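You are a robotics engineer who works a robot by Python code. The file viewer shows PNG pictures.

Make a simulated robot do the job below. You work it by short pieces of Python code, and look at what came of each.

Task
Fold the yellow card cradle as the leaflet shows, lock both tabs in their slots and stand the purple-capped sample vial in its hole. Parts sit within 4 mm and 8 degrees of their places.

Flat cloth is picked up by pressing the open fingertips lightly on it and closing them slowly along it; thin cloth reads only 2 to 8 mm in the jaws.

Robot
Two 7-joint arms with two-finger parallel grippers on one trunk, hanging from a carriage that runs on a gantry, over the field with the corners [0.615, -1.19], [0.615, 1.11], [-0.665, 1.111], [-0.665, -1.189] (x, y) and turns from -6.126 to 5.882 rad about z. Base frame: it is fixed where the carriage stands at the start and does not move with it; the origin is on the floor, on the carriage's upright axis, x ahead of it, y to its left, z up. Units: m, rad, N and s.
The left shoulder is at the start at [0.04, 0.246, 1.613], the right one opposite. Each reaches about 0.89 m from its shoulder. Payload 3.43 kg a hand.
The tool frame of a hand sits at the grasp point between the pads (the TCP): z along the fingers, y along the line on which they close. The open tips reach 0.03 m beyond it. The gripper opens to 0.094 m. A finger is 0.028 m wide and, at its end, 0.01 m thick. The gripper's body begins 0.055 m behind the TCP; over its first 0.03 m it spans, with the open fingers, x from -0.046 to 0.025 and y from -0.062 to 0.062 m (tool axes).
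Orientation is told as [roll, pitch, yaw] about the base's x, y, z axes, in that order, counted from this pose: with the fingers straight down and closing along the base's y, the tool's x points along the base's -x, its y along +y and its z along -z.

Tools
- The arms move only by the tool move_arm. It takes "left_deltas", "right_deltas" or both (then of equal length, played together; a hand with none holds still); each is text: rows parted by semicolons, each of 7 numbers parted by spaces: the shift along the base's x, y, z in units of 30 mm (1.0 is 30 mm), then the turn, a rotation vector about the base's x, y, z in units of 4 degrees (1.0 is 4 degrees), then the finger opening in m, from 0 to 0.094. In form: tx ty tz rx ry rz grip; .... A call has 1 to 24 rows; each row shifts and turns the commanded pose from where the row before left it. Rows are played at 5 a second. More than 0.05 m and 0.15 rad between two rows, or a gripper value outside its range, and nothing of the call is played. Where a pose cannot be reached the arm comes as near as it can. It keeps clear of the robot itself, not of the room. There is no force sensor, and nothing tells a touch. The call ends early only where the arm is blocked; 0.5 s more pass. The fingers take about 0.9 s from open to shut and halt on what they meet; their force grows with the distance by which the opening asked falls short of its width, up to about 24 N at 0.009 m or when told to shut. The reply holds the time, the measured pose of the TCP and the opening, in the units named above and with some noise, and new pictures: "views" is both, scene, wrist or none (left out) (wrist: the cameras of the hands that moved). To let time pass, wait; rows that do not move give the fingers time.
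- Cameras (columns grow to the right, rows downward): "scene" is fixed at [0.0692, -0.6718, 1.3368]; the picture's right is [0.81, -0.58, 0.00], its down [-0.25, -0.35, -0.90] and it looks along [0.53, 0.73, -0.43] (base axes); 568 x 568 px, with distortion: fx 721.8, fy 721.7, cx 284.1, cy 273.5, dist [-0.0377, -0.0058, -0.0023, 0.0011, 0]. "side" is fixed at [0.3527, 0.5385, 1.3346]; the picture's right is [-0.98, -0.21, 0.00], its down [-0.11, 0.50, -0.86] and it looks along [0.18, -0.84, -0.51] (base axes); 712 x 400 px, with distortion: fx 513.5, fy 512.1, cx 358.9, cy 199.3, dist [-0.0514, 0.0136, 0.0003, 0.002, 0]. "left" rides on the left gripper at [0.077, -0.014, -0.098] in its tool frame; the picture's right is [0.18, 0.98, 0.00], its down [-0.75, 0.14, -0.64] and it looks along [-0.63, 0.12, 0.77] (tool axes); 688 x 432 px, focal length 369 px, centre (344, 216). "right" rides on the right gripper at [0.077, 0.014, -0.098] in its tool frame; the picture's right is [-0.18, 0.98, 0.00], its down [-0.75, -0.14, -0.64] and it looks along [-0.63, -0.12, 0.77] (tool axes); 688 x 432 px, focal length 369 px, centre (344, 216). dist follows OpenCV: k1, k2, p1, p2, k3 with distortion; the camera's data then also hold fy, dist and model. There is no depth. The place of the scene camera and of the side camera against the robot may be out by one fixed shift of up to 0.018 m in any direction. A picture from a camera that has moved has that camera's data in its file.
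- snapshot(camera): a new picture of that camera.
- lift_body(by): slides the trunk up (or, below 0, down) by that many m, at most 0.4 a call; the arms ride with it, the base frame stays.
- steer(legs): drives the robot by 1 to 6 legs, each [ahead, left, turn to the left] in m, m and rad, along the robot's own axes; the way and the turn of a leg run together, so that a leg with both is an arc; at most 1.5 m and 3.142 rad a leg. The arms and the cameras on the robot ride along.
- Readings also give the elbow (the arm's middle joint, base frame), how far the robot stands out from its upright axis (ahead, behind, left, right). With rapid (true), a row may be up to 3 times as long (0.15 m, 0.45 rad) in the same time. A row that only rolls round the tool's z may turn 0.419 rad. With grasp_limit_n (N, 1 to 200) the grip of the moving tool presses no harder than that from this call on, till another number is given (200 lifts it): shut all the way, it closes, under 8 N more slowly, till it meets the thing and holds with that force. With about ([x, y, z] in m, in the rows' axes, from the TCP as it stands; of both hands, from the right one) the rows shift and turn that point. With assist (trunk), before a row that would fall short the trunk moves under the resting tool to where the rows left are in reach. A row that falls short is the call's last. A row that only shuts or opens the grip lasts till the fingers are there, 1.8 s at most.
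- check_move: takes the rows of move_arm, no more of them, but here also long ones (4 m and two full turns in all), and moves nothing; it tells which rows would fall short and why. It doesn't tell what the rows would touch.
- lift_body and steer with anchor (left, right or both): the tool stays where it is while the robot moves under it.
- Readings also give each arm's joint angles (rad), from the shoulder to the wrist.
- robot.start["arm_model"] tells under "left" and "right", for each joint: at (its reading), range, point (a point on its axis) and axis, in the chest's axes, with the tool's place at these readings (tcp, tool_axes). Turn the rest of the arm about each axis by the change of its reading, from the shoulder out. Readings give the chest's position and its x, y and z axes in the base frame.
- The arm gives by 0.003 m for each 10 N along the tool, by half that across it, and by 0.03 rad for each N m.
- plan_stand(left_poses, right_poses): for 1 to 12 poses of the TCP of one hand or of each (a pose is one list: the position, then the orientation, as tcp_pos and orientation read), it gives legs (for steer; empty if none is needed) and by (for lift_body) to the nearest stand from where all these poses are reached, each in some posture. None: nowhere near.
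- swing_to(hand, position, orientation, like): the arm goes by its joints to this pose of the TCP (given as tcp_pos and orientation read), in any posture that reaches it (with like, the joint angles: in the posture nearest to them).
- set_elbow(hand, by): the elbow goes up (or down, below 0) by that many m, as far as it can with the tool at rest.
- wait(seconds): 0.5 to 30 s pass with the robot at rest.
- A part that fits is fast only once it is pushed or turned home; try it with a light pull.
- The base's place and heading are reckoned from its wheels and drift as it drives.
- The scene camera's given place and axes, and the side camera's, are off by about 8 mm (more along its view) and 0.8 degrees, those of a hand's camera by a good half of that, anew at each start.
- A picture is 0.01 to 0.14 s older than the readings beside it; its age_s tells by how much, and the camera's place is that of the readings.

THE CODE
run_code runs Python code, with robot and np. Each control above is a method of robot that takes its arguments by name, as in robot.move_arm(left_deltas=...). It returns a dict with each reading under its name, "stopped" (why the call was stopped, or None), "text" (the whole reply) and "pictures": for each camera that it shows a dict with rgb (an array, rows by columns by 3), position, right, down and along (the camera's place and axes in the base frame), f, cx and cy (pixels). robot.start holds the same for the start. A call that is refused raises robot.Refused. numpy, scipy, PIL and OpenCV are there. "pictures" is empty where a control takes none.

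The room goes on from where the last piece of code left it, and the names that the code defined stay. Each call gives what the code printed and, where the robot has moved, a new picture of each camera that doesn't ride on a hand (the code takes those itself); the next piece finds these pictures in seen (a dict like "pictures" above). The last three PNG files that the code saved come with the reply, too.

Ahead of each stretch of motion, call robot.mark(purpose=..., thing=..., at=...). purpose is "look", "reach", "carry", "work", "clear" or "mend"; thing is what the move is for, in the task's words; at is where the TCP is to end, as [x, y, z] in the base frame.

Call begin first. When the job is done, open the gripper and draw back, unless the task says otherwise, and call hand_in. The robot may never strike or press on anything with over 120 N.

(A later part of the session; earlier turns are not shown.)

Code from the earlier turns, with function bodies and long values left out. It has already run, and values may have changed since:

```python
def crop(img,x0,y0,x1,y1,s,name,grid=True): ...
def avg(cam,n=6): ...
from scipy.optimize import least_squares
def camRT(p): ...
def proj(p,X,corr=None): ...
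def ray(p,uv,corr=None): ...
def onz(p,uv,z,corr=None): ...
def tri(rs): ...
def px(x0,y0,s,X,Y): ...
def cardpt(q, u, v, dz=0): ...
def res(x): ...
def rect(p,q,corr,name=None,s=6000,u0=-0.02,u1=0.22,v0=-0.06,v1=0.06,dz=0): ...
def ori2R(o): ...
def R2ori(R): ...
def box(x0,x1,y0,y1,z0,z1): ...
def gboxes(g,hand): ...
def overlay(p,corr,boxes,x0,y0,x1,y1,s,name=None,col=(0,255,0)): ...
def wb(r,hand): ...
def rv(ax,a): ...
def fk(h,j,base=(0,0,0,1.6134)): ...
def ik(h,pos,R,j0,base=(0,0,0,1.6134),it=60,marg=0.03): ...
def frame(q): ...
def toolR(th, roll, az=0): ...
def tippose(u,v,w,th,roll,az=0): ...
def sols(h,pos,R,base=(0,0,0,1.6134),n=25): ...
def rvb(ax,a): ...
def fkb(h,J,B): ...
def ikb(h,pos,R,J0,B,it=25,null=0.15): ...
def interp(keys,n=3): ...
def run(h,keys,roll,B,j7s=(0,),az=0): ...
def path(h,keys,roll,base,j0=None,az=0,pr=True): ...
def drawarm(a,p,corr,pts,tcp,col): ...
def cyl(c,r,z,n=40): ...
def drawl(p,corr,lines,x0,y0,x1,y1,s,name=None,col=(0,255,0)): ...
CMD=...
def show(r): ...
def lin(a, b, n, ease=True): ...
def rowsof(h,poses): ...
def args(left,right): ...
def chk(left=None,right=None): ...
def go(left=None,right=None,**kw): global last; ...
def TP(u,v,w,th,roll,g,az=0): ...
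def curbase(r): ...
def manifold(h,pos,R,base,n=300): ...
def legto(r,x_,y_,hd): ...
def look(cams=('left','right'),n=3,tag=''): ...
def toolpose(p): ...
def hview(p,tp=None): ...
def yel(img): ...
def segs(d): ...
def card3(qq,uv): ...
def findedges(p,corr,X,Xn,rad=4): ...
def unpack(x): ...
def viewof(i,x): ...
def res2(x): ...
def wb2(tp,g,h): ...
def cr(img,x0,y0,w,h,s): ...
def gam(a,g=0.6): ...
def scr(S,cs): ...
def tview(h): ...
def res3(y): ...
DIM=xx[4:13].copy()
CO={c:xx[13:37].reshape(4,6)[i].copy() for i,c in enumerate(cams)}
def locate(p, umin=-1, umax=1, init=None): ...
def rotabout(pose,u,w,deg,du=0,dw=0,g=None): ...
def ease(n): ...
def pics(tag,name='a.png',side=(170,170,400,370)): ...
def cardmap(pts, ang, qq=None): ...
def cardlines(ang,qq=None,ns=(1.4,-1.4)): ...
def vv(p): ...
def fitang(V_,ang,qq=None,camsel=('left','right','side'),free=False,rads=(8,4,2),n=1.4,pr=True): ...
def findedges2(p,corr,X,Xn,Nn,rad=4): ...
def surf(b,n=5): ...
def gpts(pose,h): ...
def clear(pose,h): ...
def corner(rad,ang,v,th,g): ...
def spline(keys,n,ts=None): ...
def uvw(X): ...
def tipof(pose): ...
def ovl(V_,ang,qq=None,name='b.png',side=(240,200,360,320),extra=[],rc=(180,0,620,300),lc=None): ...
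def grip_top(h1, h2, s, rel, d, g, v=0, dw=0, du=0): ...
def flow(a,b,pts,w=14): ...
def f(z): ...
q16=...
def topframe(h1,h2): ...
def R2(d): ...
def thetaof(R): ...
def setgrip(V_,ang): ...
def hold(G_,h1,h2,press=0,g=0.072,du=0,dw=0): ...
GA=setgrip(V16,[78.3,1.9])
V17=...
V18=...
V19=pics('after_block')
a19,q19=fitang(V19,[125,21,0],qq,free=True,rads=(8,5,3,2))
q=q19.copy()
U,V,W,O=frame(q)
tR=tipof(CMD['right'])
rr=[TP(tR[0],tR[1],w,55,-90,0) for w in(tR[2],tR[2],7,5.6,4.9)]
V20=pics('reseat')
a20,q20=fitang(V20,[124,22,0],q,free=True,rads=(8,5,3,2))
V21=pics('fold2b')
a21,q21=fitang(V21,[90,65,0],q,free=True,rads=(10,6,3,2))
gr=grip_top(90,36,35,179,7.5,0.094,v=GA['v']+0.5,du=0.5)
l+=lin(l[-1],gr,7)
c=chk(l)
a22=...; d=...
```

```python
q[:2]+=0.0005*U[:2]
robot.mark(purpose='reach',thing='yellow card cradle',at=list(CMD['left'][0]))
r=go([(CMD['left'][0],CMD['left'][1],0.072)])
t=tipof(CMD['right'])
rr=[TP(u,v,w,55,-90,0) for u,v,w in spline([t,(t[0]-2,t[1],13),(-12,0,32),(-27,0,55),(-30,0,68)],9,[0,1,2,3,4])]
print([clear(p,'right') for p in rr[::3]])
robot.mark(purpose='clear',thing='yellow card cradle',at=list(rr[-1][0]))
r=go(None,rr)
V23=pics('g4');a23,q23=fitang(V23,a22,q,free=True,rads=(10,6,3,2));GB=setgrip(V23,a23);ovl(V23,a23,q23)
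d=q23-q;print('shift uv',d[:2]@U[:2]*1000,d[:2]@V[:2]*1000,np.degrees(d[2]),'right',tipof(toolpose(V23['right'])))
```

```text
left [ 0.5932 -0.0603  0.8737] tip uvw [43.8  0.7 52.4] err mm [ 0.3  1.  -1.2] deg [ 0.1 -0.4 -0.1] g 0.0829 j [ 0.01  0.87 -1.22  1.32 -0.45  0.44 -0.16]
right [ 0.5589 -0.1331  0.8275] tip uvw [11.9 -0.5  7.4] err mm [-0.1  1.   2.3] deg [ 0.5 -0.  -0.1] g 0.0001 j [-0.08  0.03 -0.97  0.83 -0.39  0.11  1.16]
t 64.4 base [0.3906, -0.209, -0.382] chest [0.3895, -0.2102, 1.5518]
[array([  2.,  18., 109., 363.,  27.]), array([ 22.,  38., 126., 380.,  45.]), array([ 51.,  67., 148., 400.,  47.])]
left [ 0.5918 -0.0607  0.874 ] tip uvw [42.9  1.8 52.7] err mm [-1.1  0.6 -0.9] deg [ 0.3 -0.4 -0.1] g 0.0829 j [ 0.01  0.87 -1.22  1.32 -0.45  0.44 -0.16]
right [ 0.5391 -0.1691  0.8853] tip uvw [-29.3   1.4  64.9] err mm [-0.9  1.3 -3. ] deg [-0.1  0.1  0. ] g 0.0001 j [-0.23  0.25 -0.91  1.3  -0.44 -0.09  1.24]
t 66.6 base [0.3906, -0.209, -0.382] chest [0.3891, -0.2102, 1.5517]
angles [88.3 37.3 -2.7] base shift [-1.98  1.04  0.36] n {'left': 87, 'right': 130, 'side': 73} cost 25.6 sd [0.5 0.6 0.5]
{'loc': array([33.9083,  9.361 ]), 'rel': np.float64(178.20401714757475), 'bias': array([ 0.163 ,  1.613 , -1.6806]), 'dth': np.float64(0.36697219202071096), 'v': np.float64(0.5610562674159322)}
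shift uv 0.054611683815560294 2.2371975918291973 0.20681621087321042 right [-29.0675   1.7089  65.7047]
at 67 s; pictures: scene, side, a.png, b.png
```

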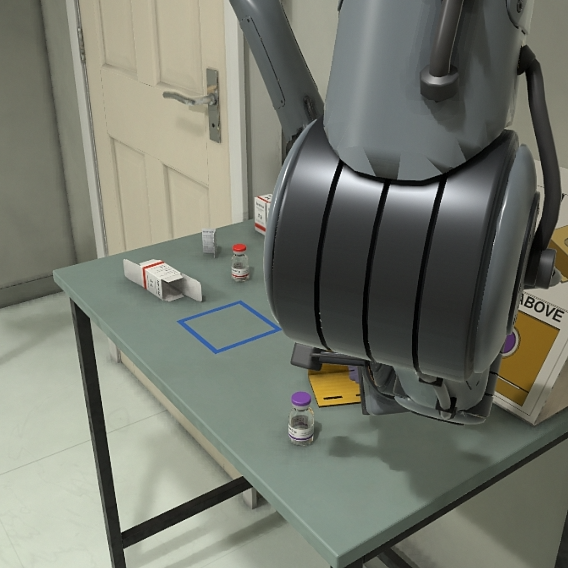

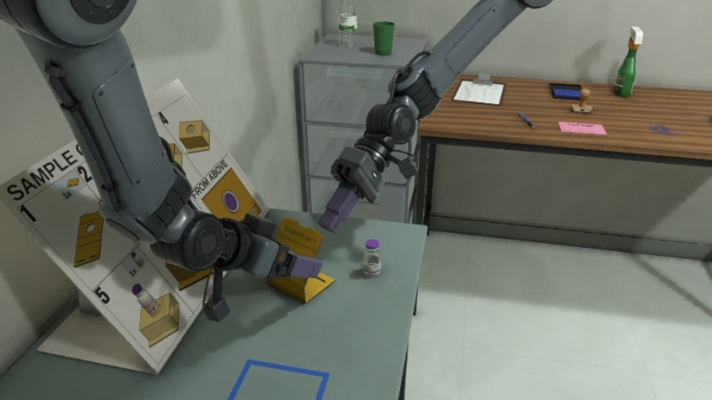

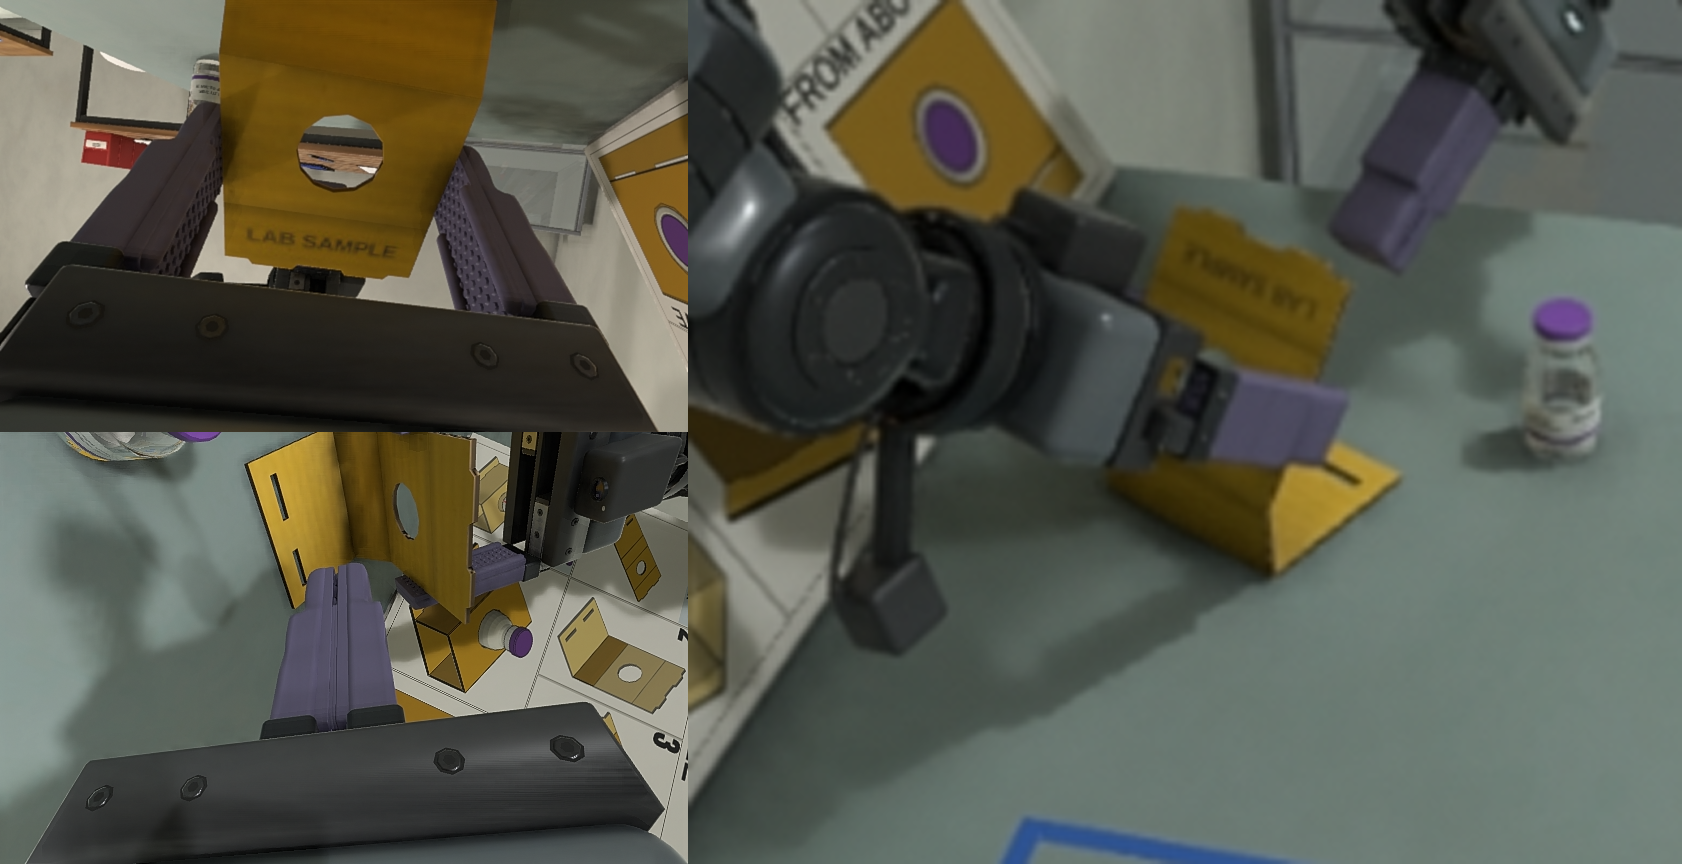

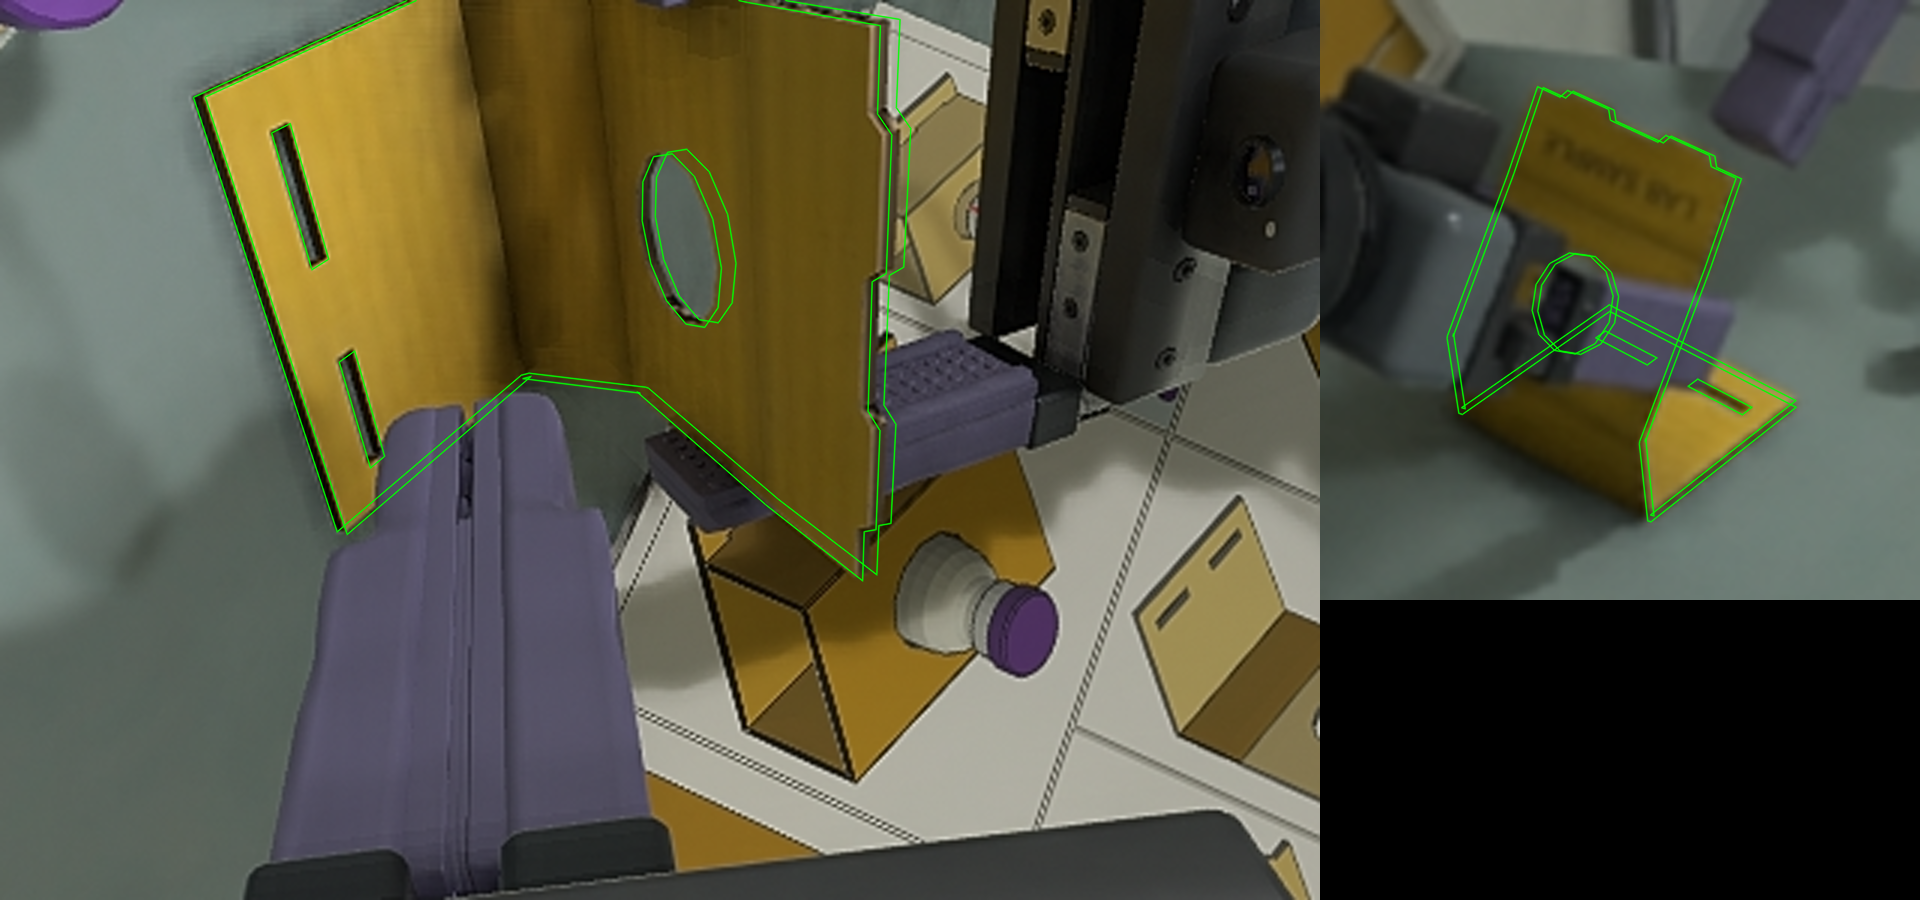

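```python
U,V,W,O=frame(q)
CMD['right'][0]=CMD['right'][0]+(0.9*U+1.5*V-2.5*W)/1000
CMD['left'][0]=CMD['left'][0]+(0.0*U+1.6*V-1.9*W)/1000;CMD['left'][1]=rv(-V,np.radians(0.35))@CMD['left'][1]
q[:2]=q23[:2];q[2]=0.5*(q[2]+q23[2]);U,V,W,O=frame(q)
GB=setgrip(V23,[88.7,36.9]);GB['bias']=np.zeros(3);GB['dth']=0
l=[hold(GB,*k) for k in spline([(88.7,36.9,0),(82,44,1.2),(71,56,1.8),(61,74,2),(56,96,2),(55,113,2)],20,[0,.8,1.8,2.9,4,5.2])]
print(np.round([np.r_[tipof(p),thetaof(p[1])] for p in [CMD['left']]+l[::2]+l[-1:]],1));print(np.min([clear(p,'left') for p in l],0))
c=chk(l)
if 'every row' in c['text']:
    robot.mark(purpose='work',thing='yellow card cradle',at=list(l[-1][0]))
    r=go(l)
    V24=pics('over2')
```

```text
{'loc': array([33.8132,  9.2146]), 'rel': np.float64(178.2331013291196), 'bias': array([0.0523, 0.0129, 0.3654]), 'dth': np.float64(0.016853666482717244), 'v': np.float64(-0.1529282476361695)}
[[ 42.7  -0.2  51.8 -52.6]
 [ 43.8  -0.2  51.6 -52.5]
 [ 46.   -0.2  50.5 -52.2]
 [ 48.8  -0.2  49.5 -52.1]
 [ 51.2  -0.2  48.  -51.2]
 [ 52.7  -0.2  45.5 -48.4]
 [ 53.1  -0.2  42.  -43.7]
 [ 52.4  -0.2  37.2 -36.3]
 [ 51.6  -0.2  31.7 -27.8]
 [ 51.1  -0.2  26.9 -20.1]
 [ 51.   -0.2  22.6 -13.3]
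 [ 51.1  -0.2  20.7 -10.2]]
[ 21.  54.  67. 157.  81.]
every row is in reach
left [ 0.5881 -0.07    0.8559] tip uvw [51.3 -1.3 23.3] err mm [ 1.1 -0.3  2.6] deg [ 0.  -0.  -0.2] g 0.0829 j [-0.01  0.82 -1.25  1.65 -0.35 -0.65 -0.04]
right [ 0.5407 -0.1692  0.8864] tip uvw [-28.7  -2.3  66.1] err mm [ 1.6 -0.3  0.6] deg [ 0.1  0.  -0.1] g 0.0001 j [-0.23  0.25 -0.91  1.3  -0.44 -0.09  1.24]
t 71.0 base [0.3906, -0.209, -0.382] chest [0.3893, -0.2102, 1.5517]
at 71 s; pictures: scene, side, a.png
```

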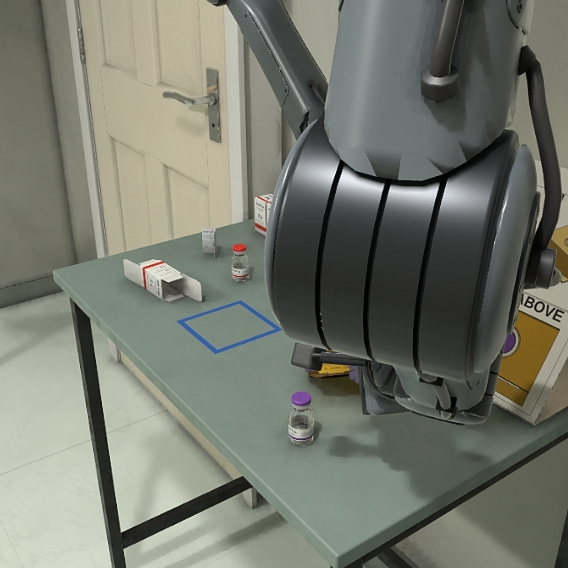

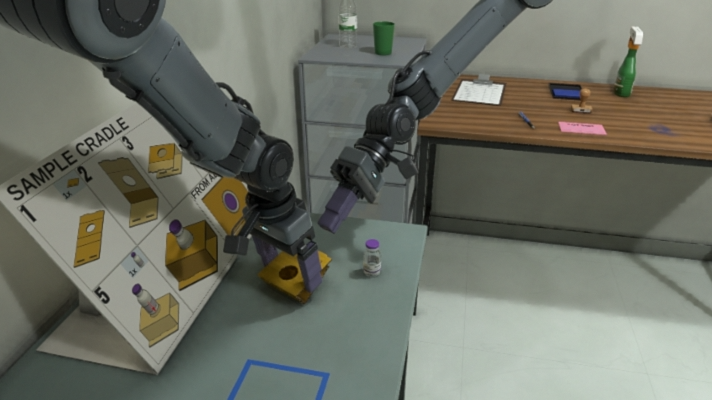

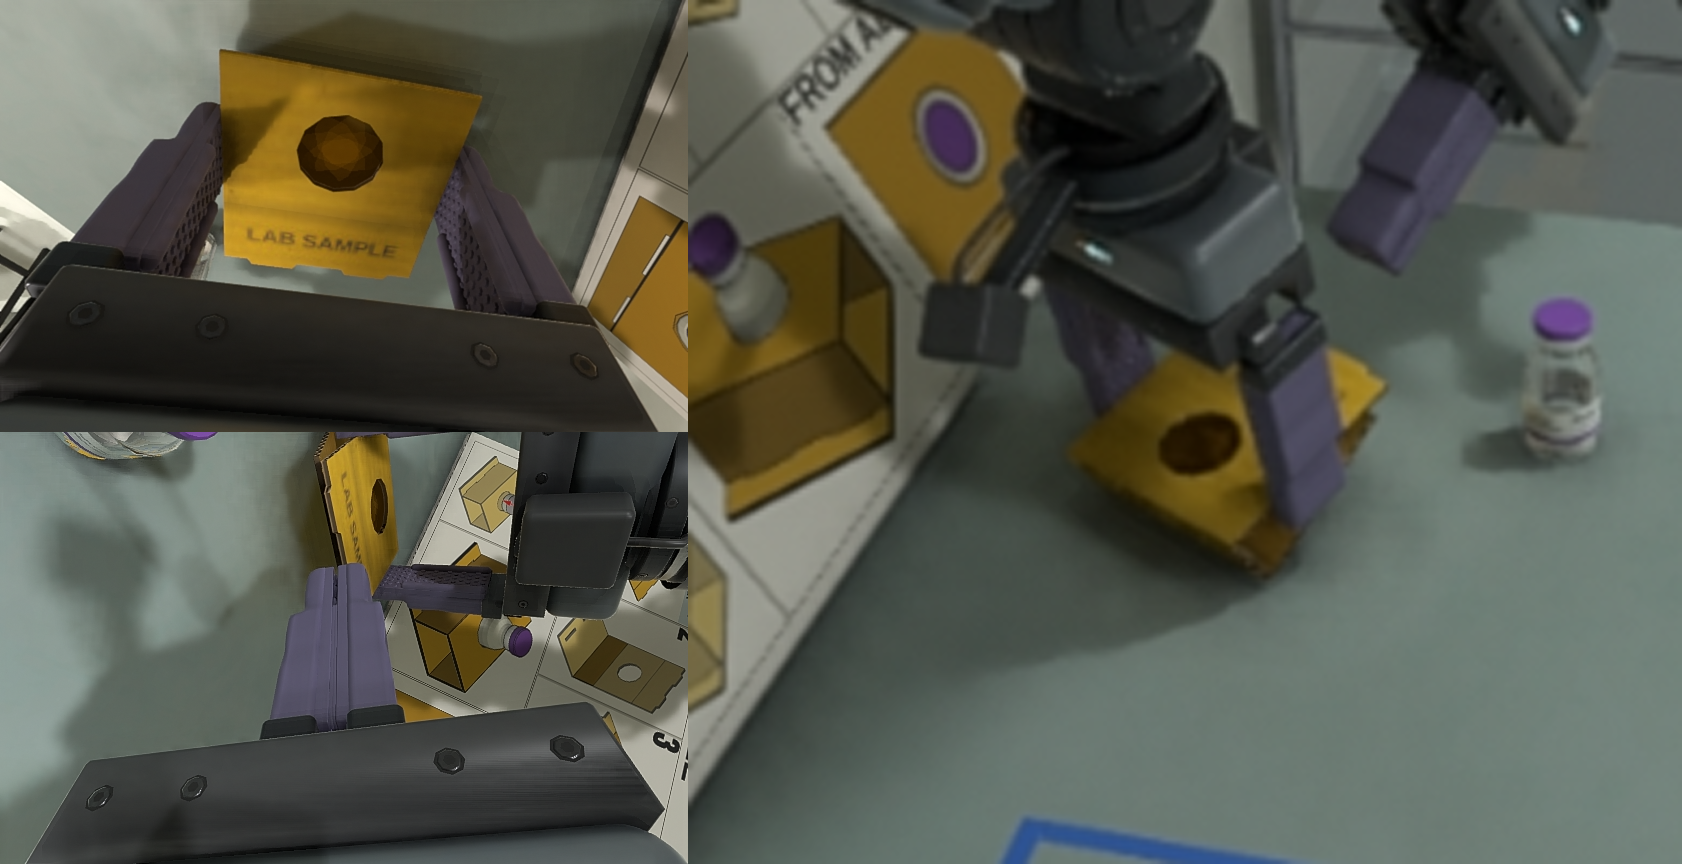

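```python
q[:2]+=0.0015*U[:2];U,V,W,O=frame(q);GB['v']=tipof(CMD['left'])[1]
l=[hold(GB,*k) for k in spline([(57,111,2.4),(63,102,1.5),(75,88,.8),(89,74,0.2)],10,[0,1,2,3.3])]
print(np.round([np.r_[tipof(p),thetaof(p[1])] for p in [CMD['left']]+l],1))
robot.mark(purpose='work',thing='yellow card cradle',at=list(l[-1][0]))
r=go(l)
V25=pics('rest2');a25,q25=fitang(V25,[89,74,-2],q,free=True,rads=(10,6,3,2));setgrip(V25,a25);ovl(V25,a25,q25,rc=(200,0,460,220))
d=q25-q;print('shift uv',d[:2]@U[:2]*1000,d[:2]@V[:2]*1000,np.degrees(d[2]),'right',tipof(toolpose(V25['right'])))
```

```text
[[ 49.6  -0.2  20.7 -10.2]
 [ 49.5  -0.2  22.2 -11.3]
 [ 48.8  -0.2  23.6 -12.3]
 [ 47.8  -0.2  25.  -13.2]
 [ 46.3  -0.2  26.6 -14.1]
 [ 44.3  -0.2  28.  -14.8]
 [ 42.2  -0.2  29.2 -15.2]
 [ 40.3  -0.2  30.  -15.5]
 [ 38.4  -0.2  30.5 -15.6]
 [ 36.6  -0.2  30.8 -15.5]
 [ 34.7  -0.2  30.9 -15.2]]
left [ 0.5829 -0.0799  0.8639] tip uvw [36.1 -0.9 31.9] err mm [1.3 0.9 1. ] deg [ 0.   0.1 -0.1] g 0.0829 j [ 0.    0.84 -1.26  1.67 -0.36 -0.56 -0.02]
right [ 0.5404 -0.1693  0.8865] tip uvw [-30.4  -2.1  66.2] err mm [ 1.3 -0.4  0.7] deg [ 0.1  0.  -0.1] g 0.0001 j [-0.23  0.25 -0.91  1.3  -0.44 -0.09  1.24]
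t 73.3 base [0.3906, -0.209, -0.382] chest [0.3891, -0.2102, 1.5513]
angles [89.6 73.1 -1.5] base shift [1.32 1.19 0.25] n {'left': 99, 'right': 107, 'side': 84} cost 30.9 sd [0.3 0.3 0.5]
{'loc': array([32.8824,  8.1056]), 'rel': np.float64(177.9980323147664), 'bias': array([ 0.9154, -0.5325,  1.1824]), 'dth': np.float64(-0.0869688529276118), 'v': np.float64(-0.1529282476360935)}
shift uv 1.6537071011934452 -0.6637536329068918 0.14319772526282454 right [-30.4322  -1.7382  66.5932]
at 73 s; pictures: scene, side, a.png, b.png
```

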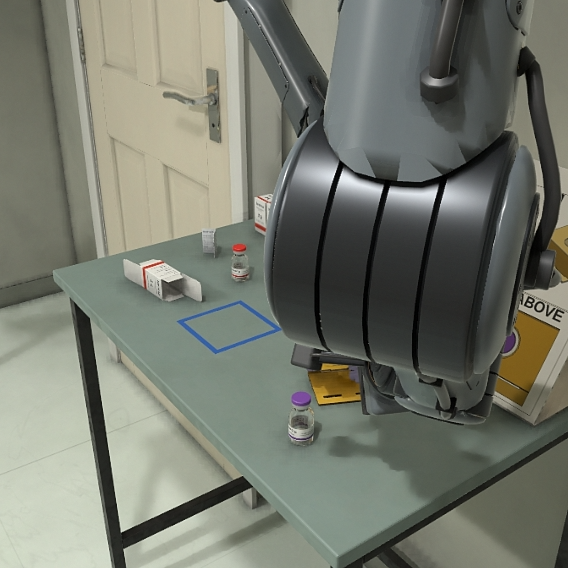

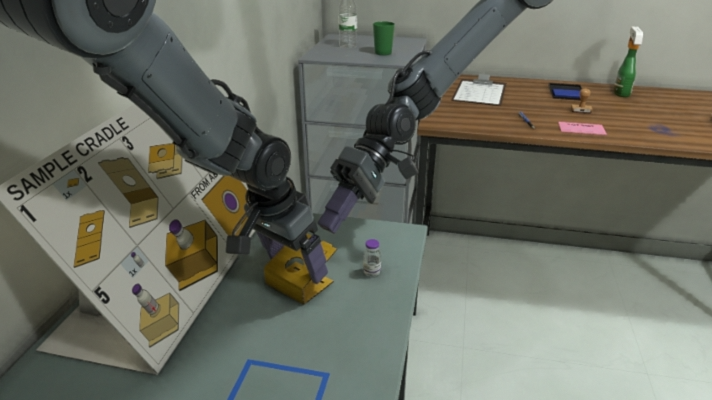

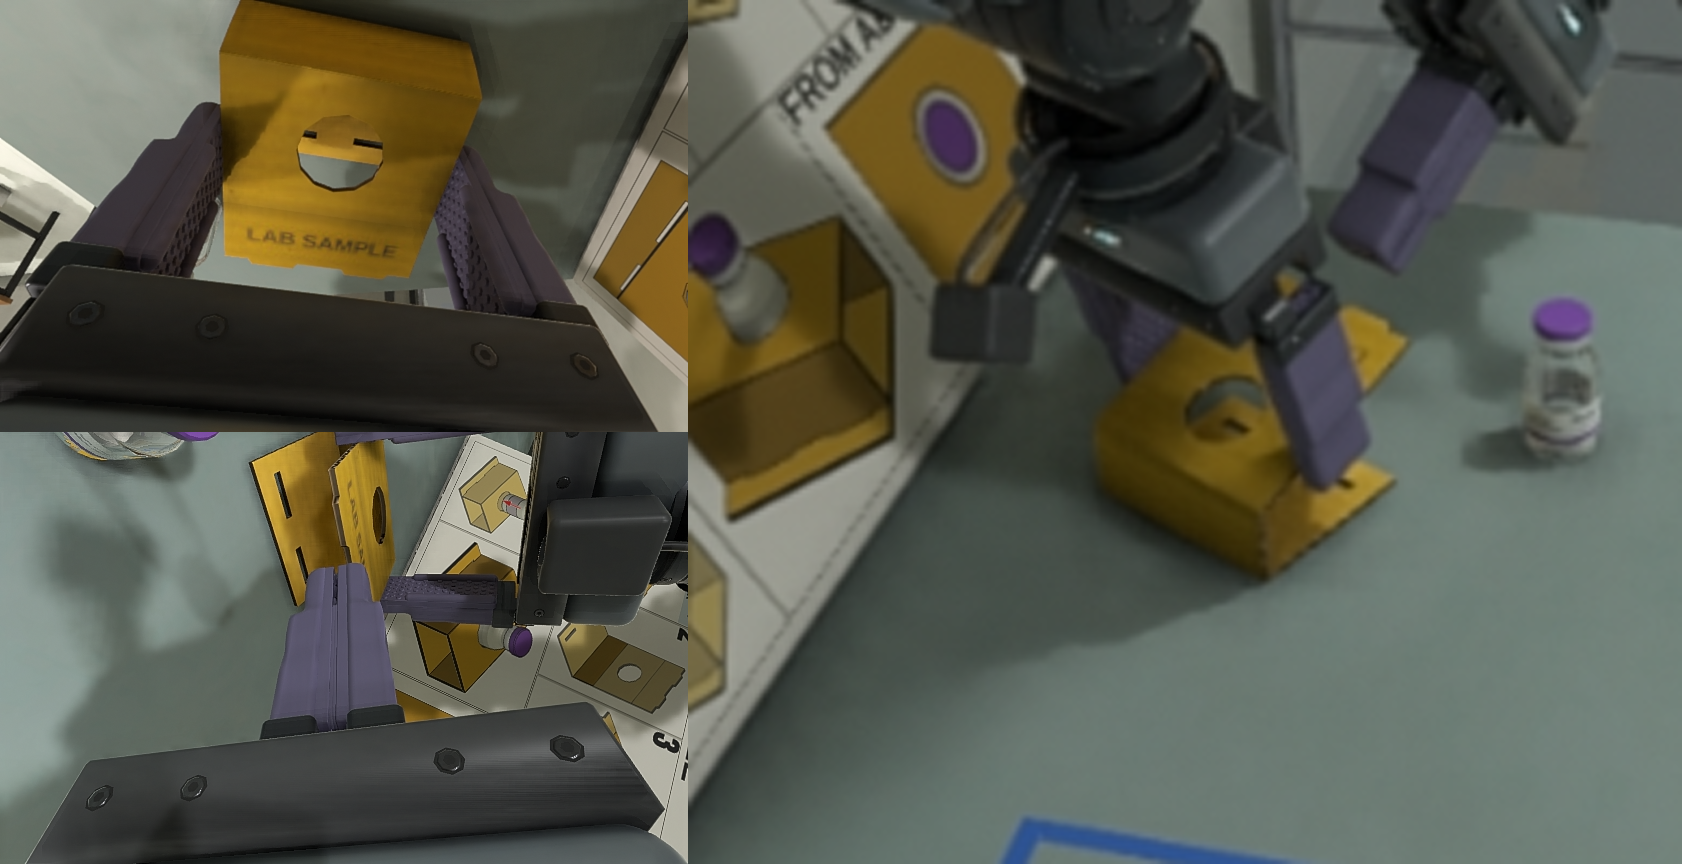

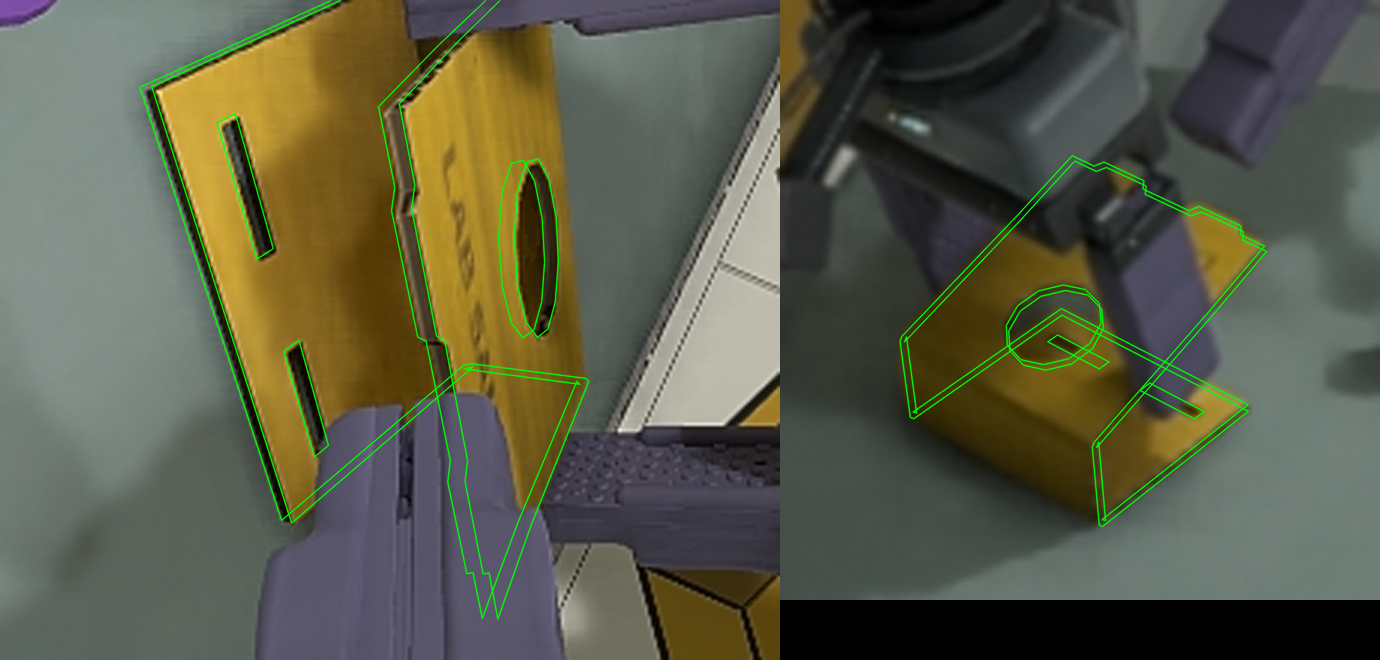

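```python
q[:2]=q25[:2];U,V,W,O=frame(q)
BR=np.array([0.5,0,0.5])
def pusher(H3,psi,y,v=-20,th=55,back=0):
    t=np.radians(th);z=np.array([np.sin(t),-np.cos(t)]);yv=np.array([np.cos(t),np.sin(t)]);p=np.radians(psi)
    e=np.array([np.cos(p),np.sin(p)]);n=np.array([np.sin(p),-np.cos(p)])
    if psi<=180+th: tip=H3+31.9*e+1.4*n-y*yv
    else: tip=H3+(31.9-6.5+y)*e+(1.4+3.5)*n-(6.5*yv-3.5*z)
    tip=tip-back*z-BR[[0,2]];return TP(tip[0],v,tip[1],th,-90,0)
o,ph=topframe(89.6,73.1);H3p=o+R2(ph)@[55.8,0]+[0,0.4];print(H3p)
t=tipof(CMD['right']);p0=pusher(H3p,161,-3)
t0=tipof(p0)
rr=[TP(u,v,w,55,-90,0) for u,v,w in spline([t,(-20,-13,68),(t0[0]-1,-20,t0[2]+5),(t0[0],-20,t0[2])],7,[0,1,2,2.9])]
rr+=[pusher(H3p,ps,y) for ps,y in spline([(161,-3),(172,-1.5),(190,1),(205,2)],8,[0,1,2,3.1])]
lp=(CMD['left'][0]+0.0013*W,CMD['left'][1],0.072)
l=lin(CMD['left'],lp,2)
print(np.round([tipof(p) for p in rr],1))
c=chk(l,rr)
if 'every row' in c['text']:
    robot.mark(purpose='work',thing='yellow card cradle',at=list(rr[-1][0]))
    r=go(l,rr)
    V26=pics('fold3a');a26,q26=fitang(V26,[89.6,73,42],q,free=True,rads=(10,6,3,2));setgrip(V26,a26);ovl(V26,a26,q26,rc=(200,0,500,240))
    print(flow(V25['left']['rgb'],V26['left']['rgb'],[(222,52),(480,96),(340,188)],10))
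```

```text
[16.1436 46.9928]
[[-26.4  -6.2  67.1]
 [-21.6 -11.3  67.9]
 [-17.9 -15.3  67.8]
 [-14.8 -18.8  66.8]
 [-13.2 -20.   65.4]
 [-12.6 -20.   63.4]
 [-12.3 -20.   60.7]
 [-13.3 -20.   58.4]
 [-14.3 -20.   55.5]
 [-15.3 -20.   51.9]
 [-16.3 -20.   46.9]
 [-16.6 -20.   42.1]
 [-16.4 -20.   38.5]
 [-15.8 -20.   35.3]
 [-15.  -20.   32.6]]
every row is in reach
left [ 0.5823 -0.0797  0.8641] tip uvw [34.5  0.4 32. ] err mm [ 0.7  1.1 -0.1] deg [ 0.3  0.  -0.1] g 0.0829 j [ 0.    0.84 -1.26  1.67 -0.36 -0.57 -0.02]
right [ 0.5662 -0.1636  0.8551] tip uvw [-15.6 -22.   34.8] err mm [ 1.5 -1.5  2.2] deg [ 0.1  0.1 -0.2] g 0.0001 j [-0.13  0.15 -0.92  1.08 -0.45 -0.01  1.21]
t 76.6 base [0.3906, -0.209, -0.382] chest [0.3892, -0.2101, 1.5513]
angles [93.4 70.5 72.4] base shift [0.89 1.22 0.09] n {'left': 76, 'right': 45, 'side': 73} cost 27.3 sd [0.3 0.4 0.6]
{'loc': array([32.4605,  7.385 ]), 'rel': np.float64(178.86100349960265), 'bias': array([ 1.0645, -0.3021, -0.2915]), 'dth': np.float64(0.22840241631613267), 'v': np.float64(0.5108253852707977)}
[[-0.0667  0.0398  0.9983]
 [ 0.209   0.2538  0.9867]
 [ 0.0786 -0.0042  0.9824]]
at 77 s; pictures: scene, side, a.png, b.png
```

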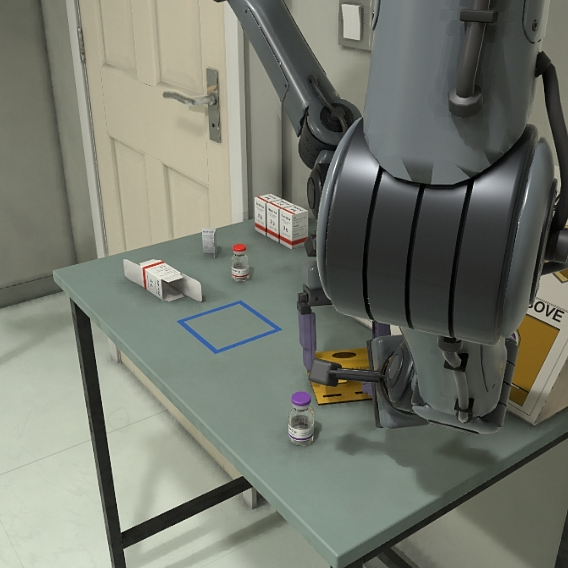

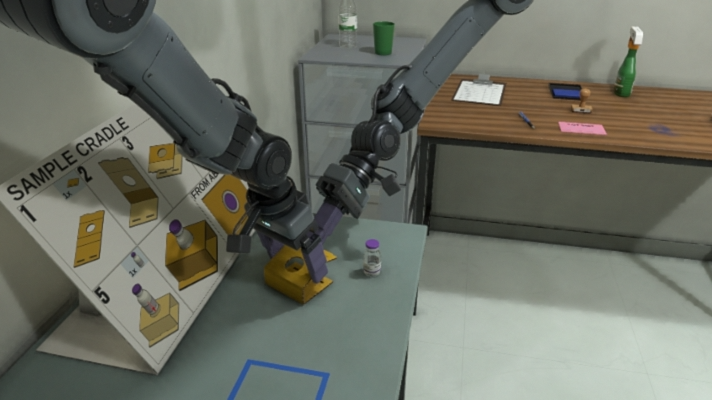

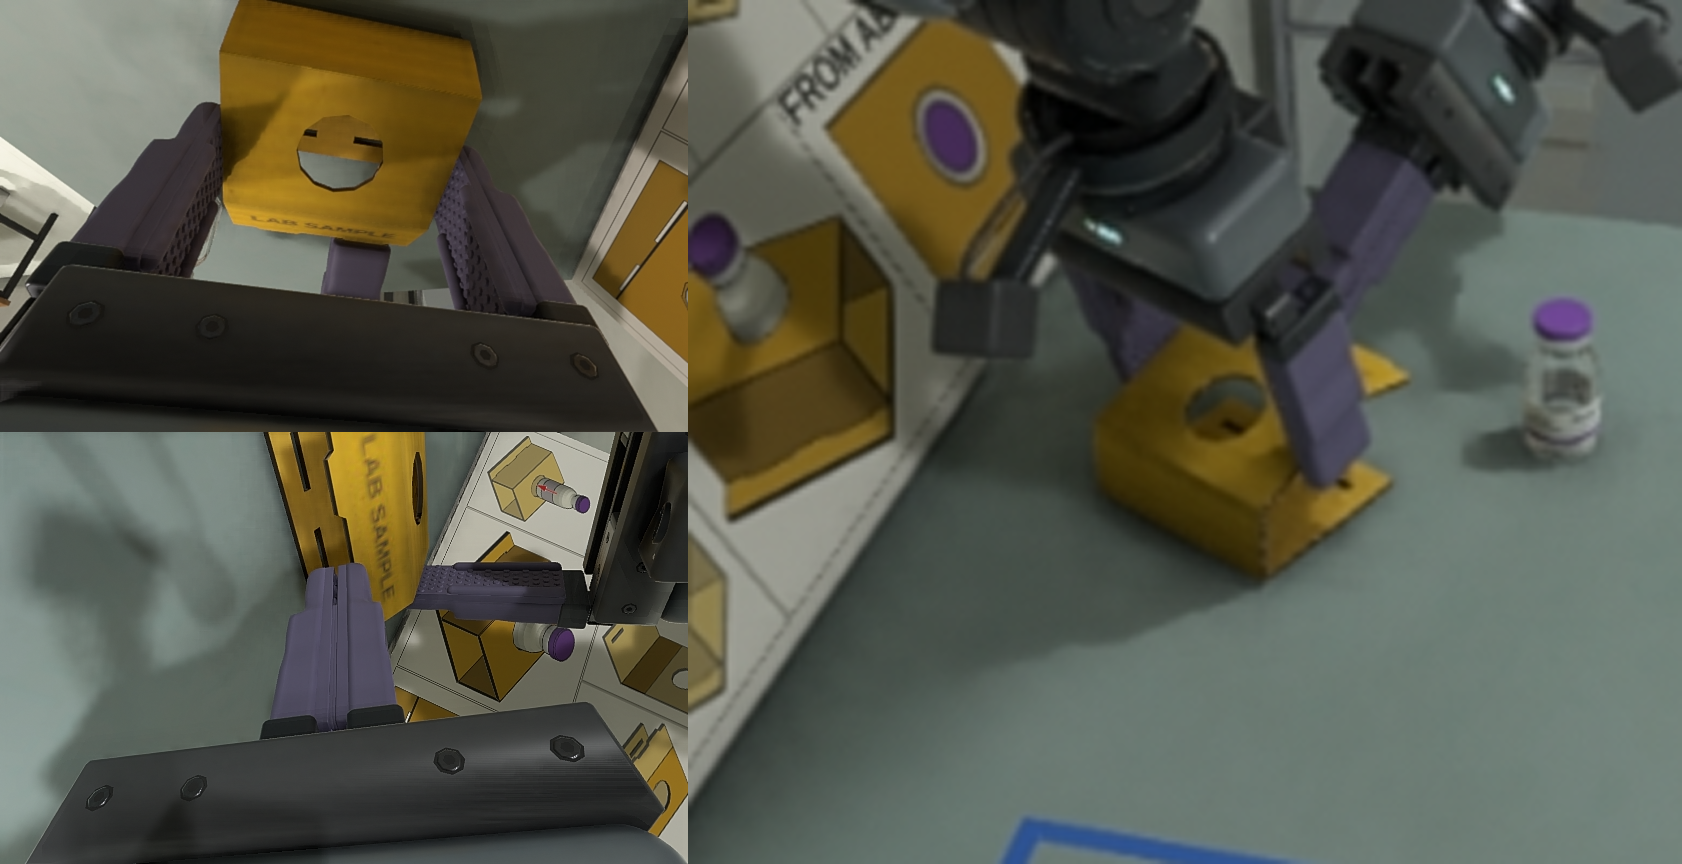

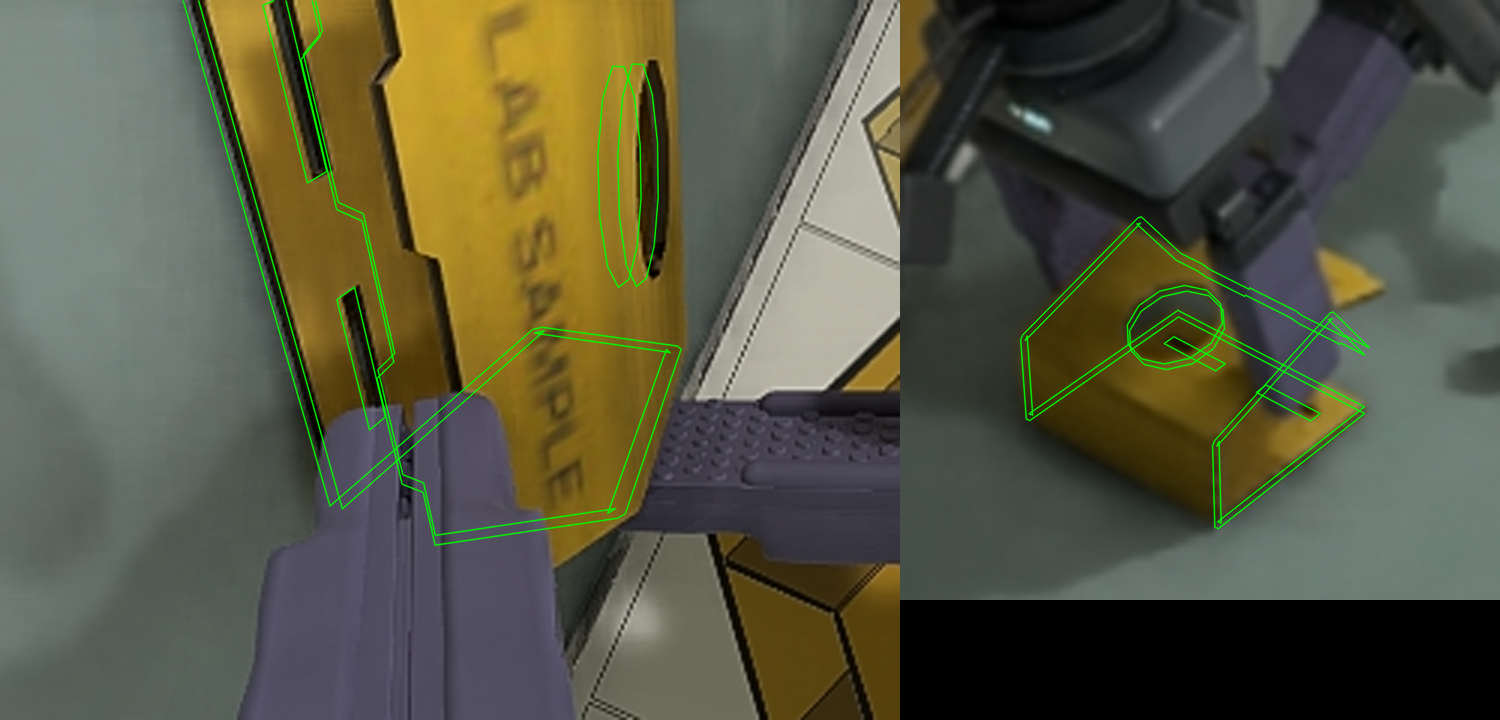

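```python
def inplane(p,uv,v,cam):
    U,V,W,O=frame(q);t_,d_=ray(vv(p),uv,CO[cam]);s=((O+V*v/1000-t_)@V)/(d_@V);return uvw(t_+s*d_)
# outer corners of the tab ends seen in the right camera
for nm,uv_,v in(('near tab',px(200,0,3,385,85),12),('near notch',px(200,0,3,400,57),10),('far notch',px(200,0,3,413,250),-10),('far tab',px(200,0,3,441,258),-12)):
    print(nm,inplane(V26['right'],uv_,v,'right'))
print('R',tipof(toolpose(V26['right'])),'L',tipof(toolpose(V26['left'])))
ovl(V26,[90,72.8,36],q,rc=(230,0,470,200),extra=[b[[0,1,3,2,0,4,5,7,6,4]] for b in wb2(toolpose(V26['right']),0,'right')[0:4:2]])
crop(V26['right']['rgb'],280,20,400,170,8,'c.png')
```

```text
near tab [ 48.8977  12.     -11.155 ]
near notch [ 74.0883  10.     -26.7076]
far notch [ 33.8941 -10.       0.1247]
far tab [ 35.9243 -12.       4.1694]
R [-15.9887 -21.0868  35.2938] L [34.1256  0.2088 31.8777]
at 77 s; pictures: b.png, c.png
```

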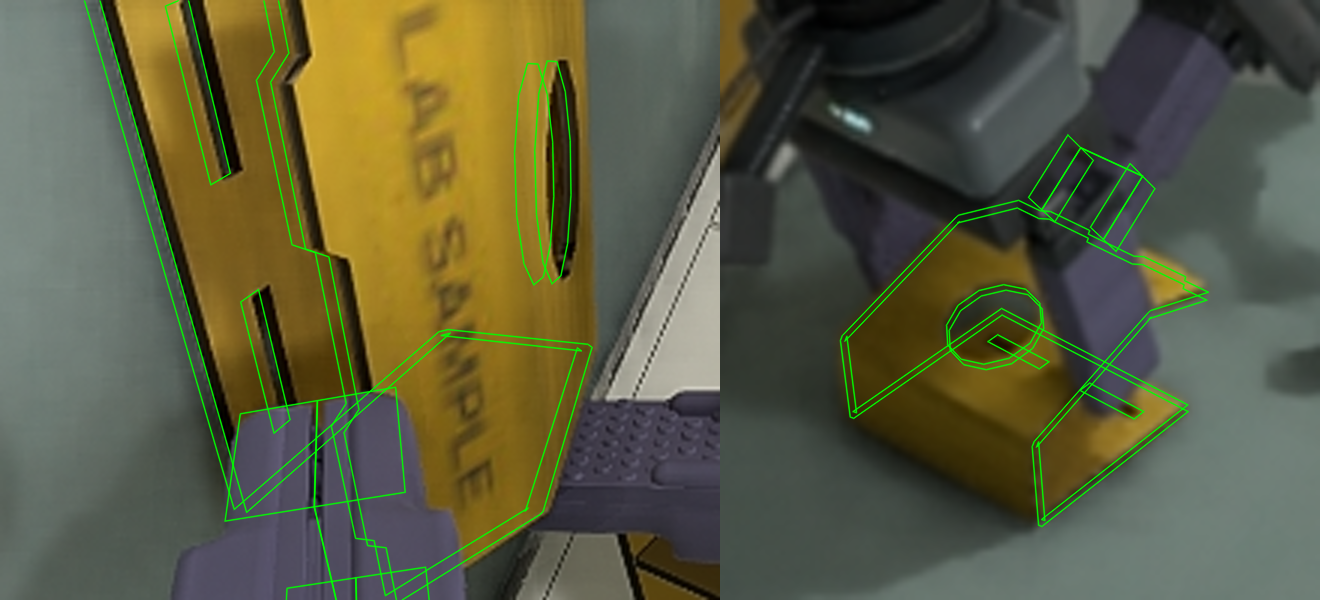

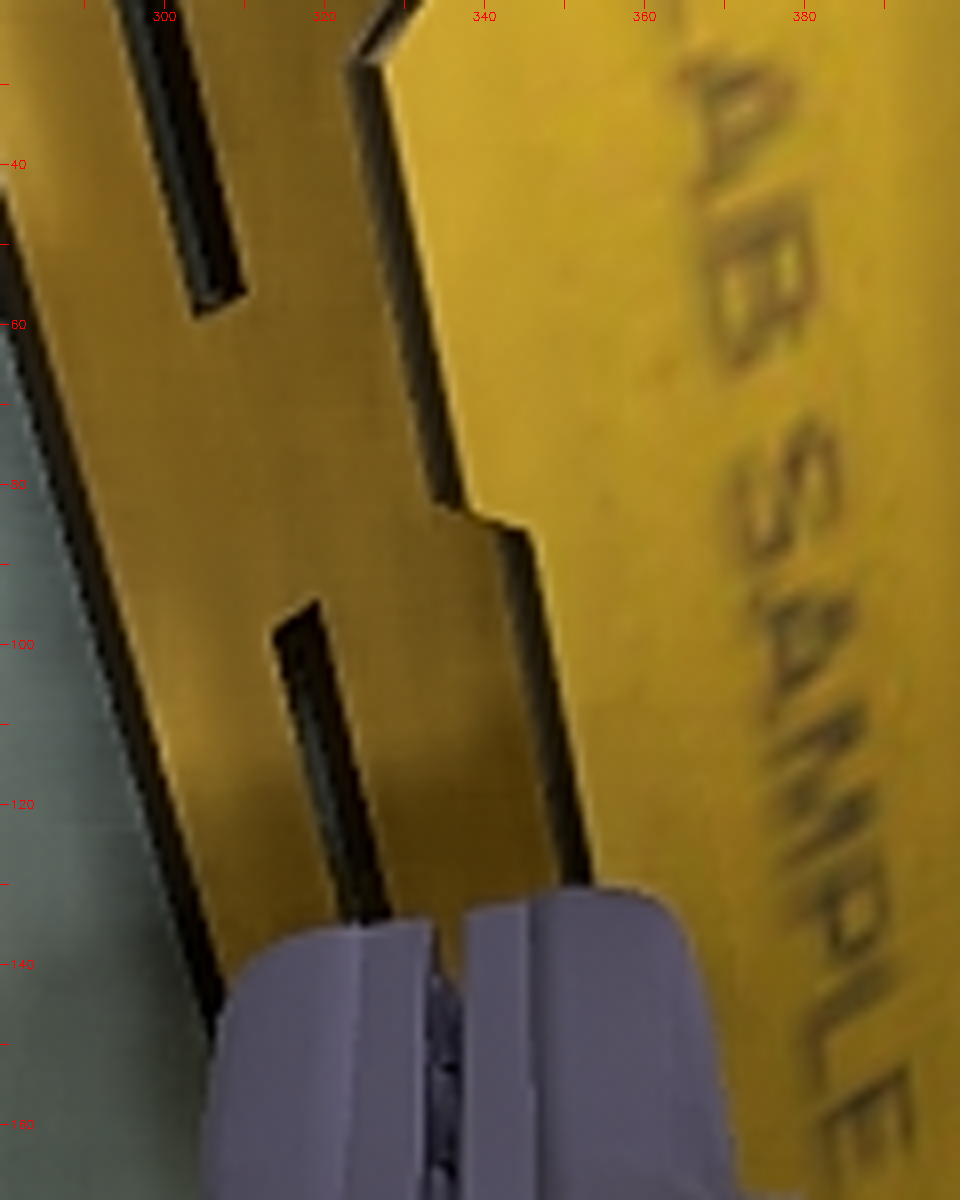

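```python
H3p=np.array([16.1,46.7]);BR=np.array([0.0,0,0.5])
rr=[pusher(H3p,ps,y) for ps,y in spline([(205,2),(216,1),(240,1),(262,1),(272,1)],13,[0,1,2.5,4,5.2])]
print(np.round([tipof(p) for p in [CMD['right']]+rr],1),clear(rr[-1],'right'))
robot.mark(purpose='work',thing='yellow card cradle',at=list(rr[-1][0]))
r=go(None,rr)
V27=pics('fold3b')
print(flow(V25['left']['rgb'],V27['left']['rgb'],[(222,52),(480,96),(340,188)],10))
def fitR(V_,qq,init=np.zeros(3)):
    # right tool shift from the base's slot end as its camera sees it
    p=V_['right'];t0,R0_=toolpose(p);uv,nr=segs(DIM);k=uv[:,0]<0.03;uv,nr=uv[k],nr[k];U,V,W,O=frame(qq);X=card3(qq,uv);z=np.array(init,float)
    for rad in(6,3,2):
        E=findedges2(hview(p,(t0+z,R0_)),CO['right'],X,nr[:,:1]*U+nr[:,1:]*V,np.tile(W,(len(X),1)),rad)
        def f(z):
            e=np.sum((proj(hview(p,(t0+z,R0_)),X[E[:,0].astype(int)],CO['right'])-E[:,1:3])*E[:,3:5],1)/0.5
            return np.r_[np.sign(e)*np.sqrt(np.log1p(e*e))*0.7,z/0.001]
        z=least_squares(f,z,x_scale='jac').x
    print('right pose fix uvw',1000*np.array([U,V,W])@z,len(E));return t0+z,R0_
def ovR(V_,tp,ang,qq=None,rc=(230,0,470,200),s=5,name='b.png'):
    a=drawl(hview(V_['right'],tp),CO['right'],cardlines(ang,qq),*rc,s,name)
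tp=fitR(V27,q);print(tipof(tp));ovR(V27,tp,[90,72.8,102])
```

```text
[[-15.  -20.   32.6]
 [-13.3 -20.   30.8]
 [-11.9 -20.   28.9]
 [-10.2 -20.   26.5]
 [ -8.  -20.   23.8]
 [ -5.3 -20.   21.2]
 [ -2.8 -20.   18.9]
 [ -0.5 -20.   17.1]
 [  2.1 -20.   15.5]
 [  4.6 -20.   14.2]
 [  6.7 -20.   13.4]
 [  8.5 -20.   12.9]
 [ 10.  -20.   12.5]
 [ 11.3 -20.   12.3]] [  7.  23.  96. 363.  29.]
left [ 0.5833 -0.0803  0.865 ] tip uvw [34.2 -0.8 33. ] err mm [1.7 0.5 0.8] deg [-0.1 -0.  -0.1] g 0.0829 j [ 0.    0.84 -1.26  1.68 -0.35 -0.56 -0.02]
right [ 0.5764 -0.1396  0.8359] tip uvw [ 10.4 -20.7  15.6] err mm [ 0.2 -1.1  3.3] deg [ 0.1  0.  -0.2] g 0.0001 j [-0.07  0.03 -0.94  0.87 -0.43  0.06  1.17]
t 79.5 base [0.3906, -0.209, -0.382] chest [0.3892, -0.2101, 1.5513]
[[-0.0206 -0.0747  0.997 ]
 [ 0.249  -0.2048  0.9687]
 [-4.8587 -2.7657  0.28  ]]
right pose fix uvw [-0.2271 -0.0885 -2.0684] 30
[ 10.2586 -20.4346  13.1604]
at 80 s; pictures: scene, side, a.png, b.png
```

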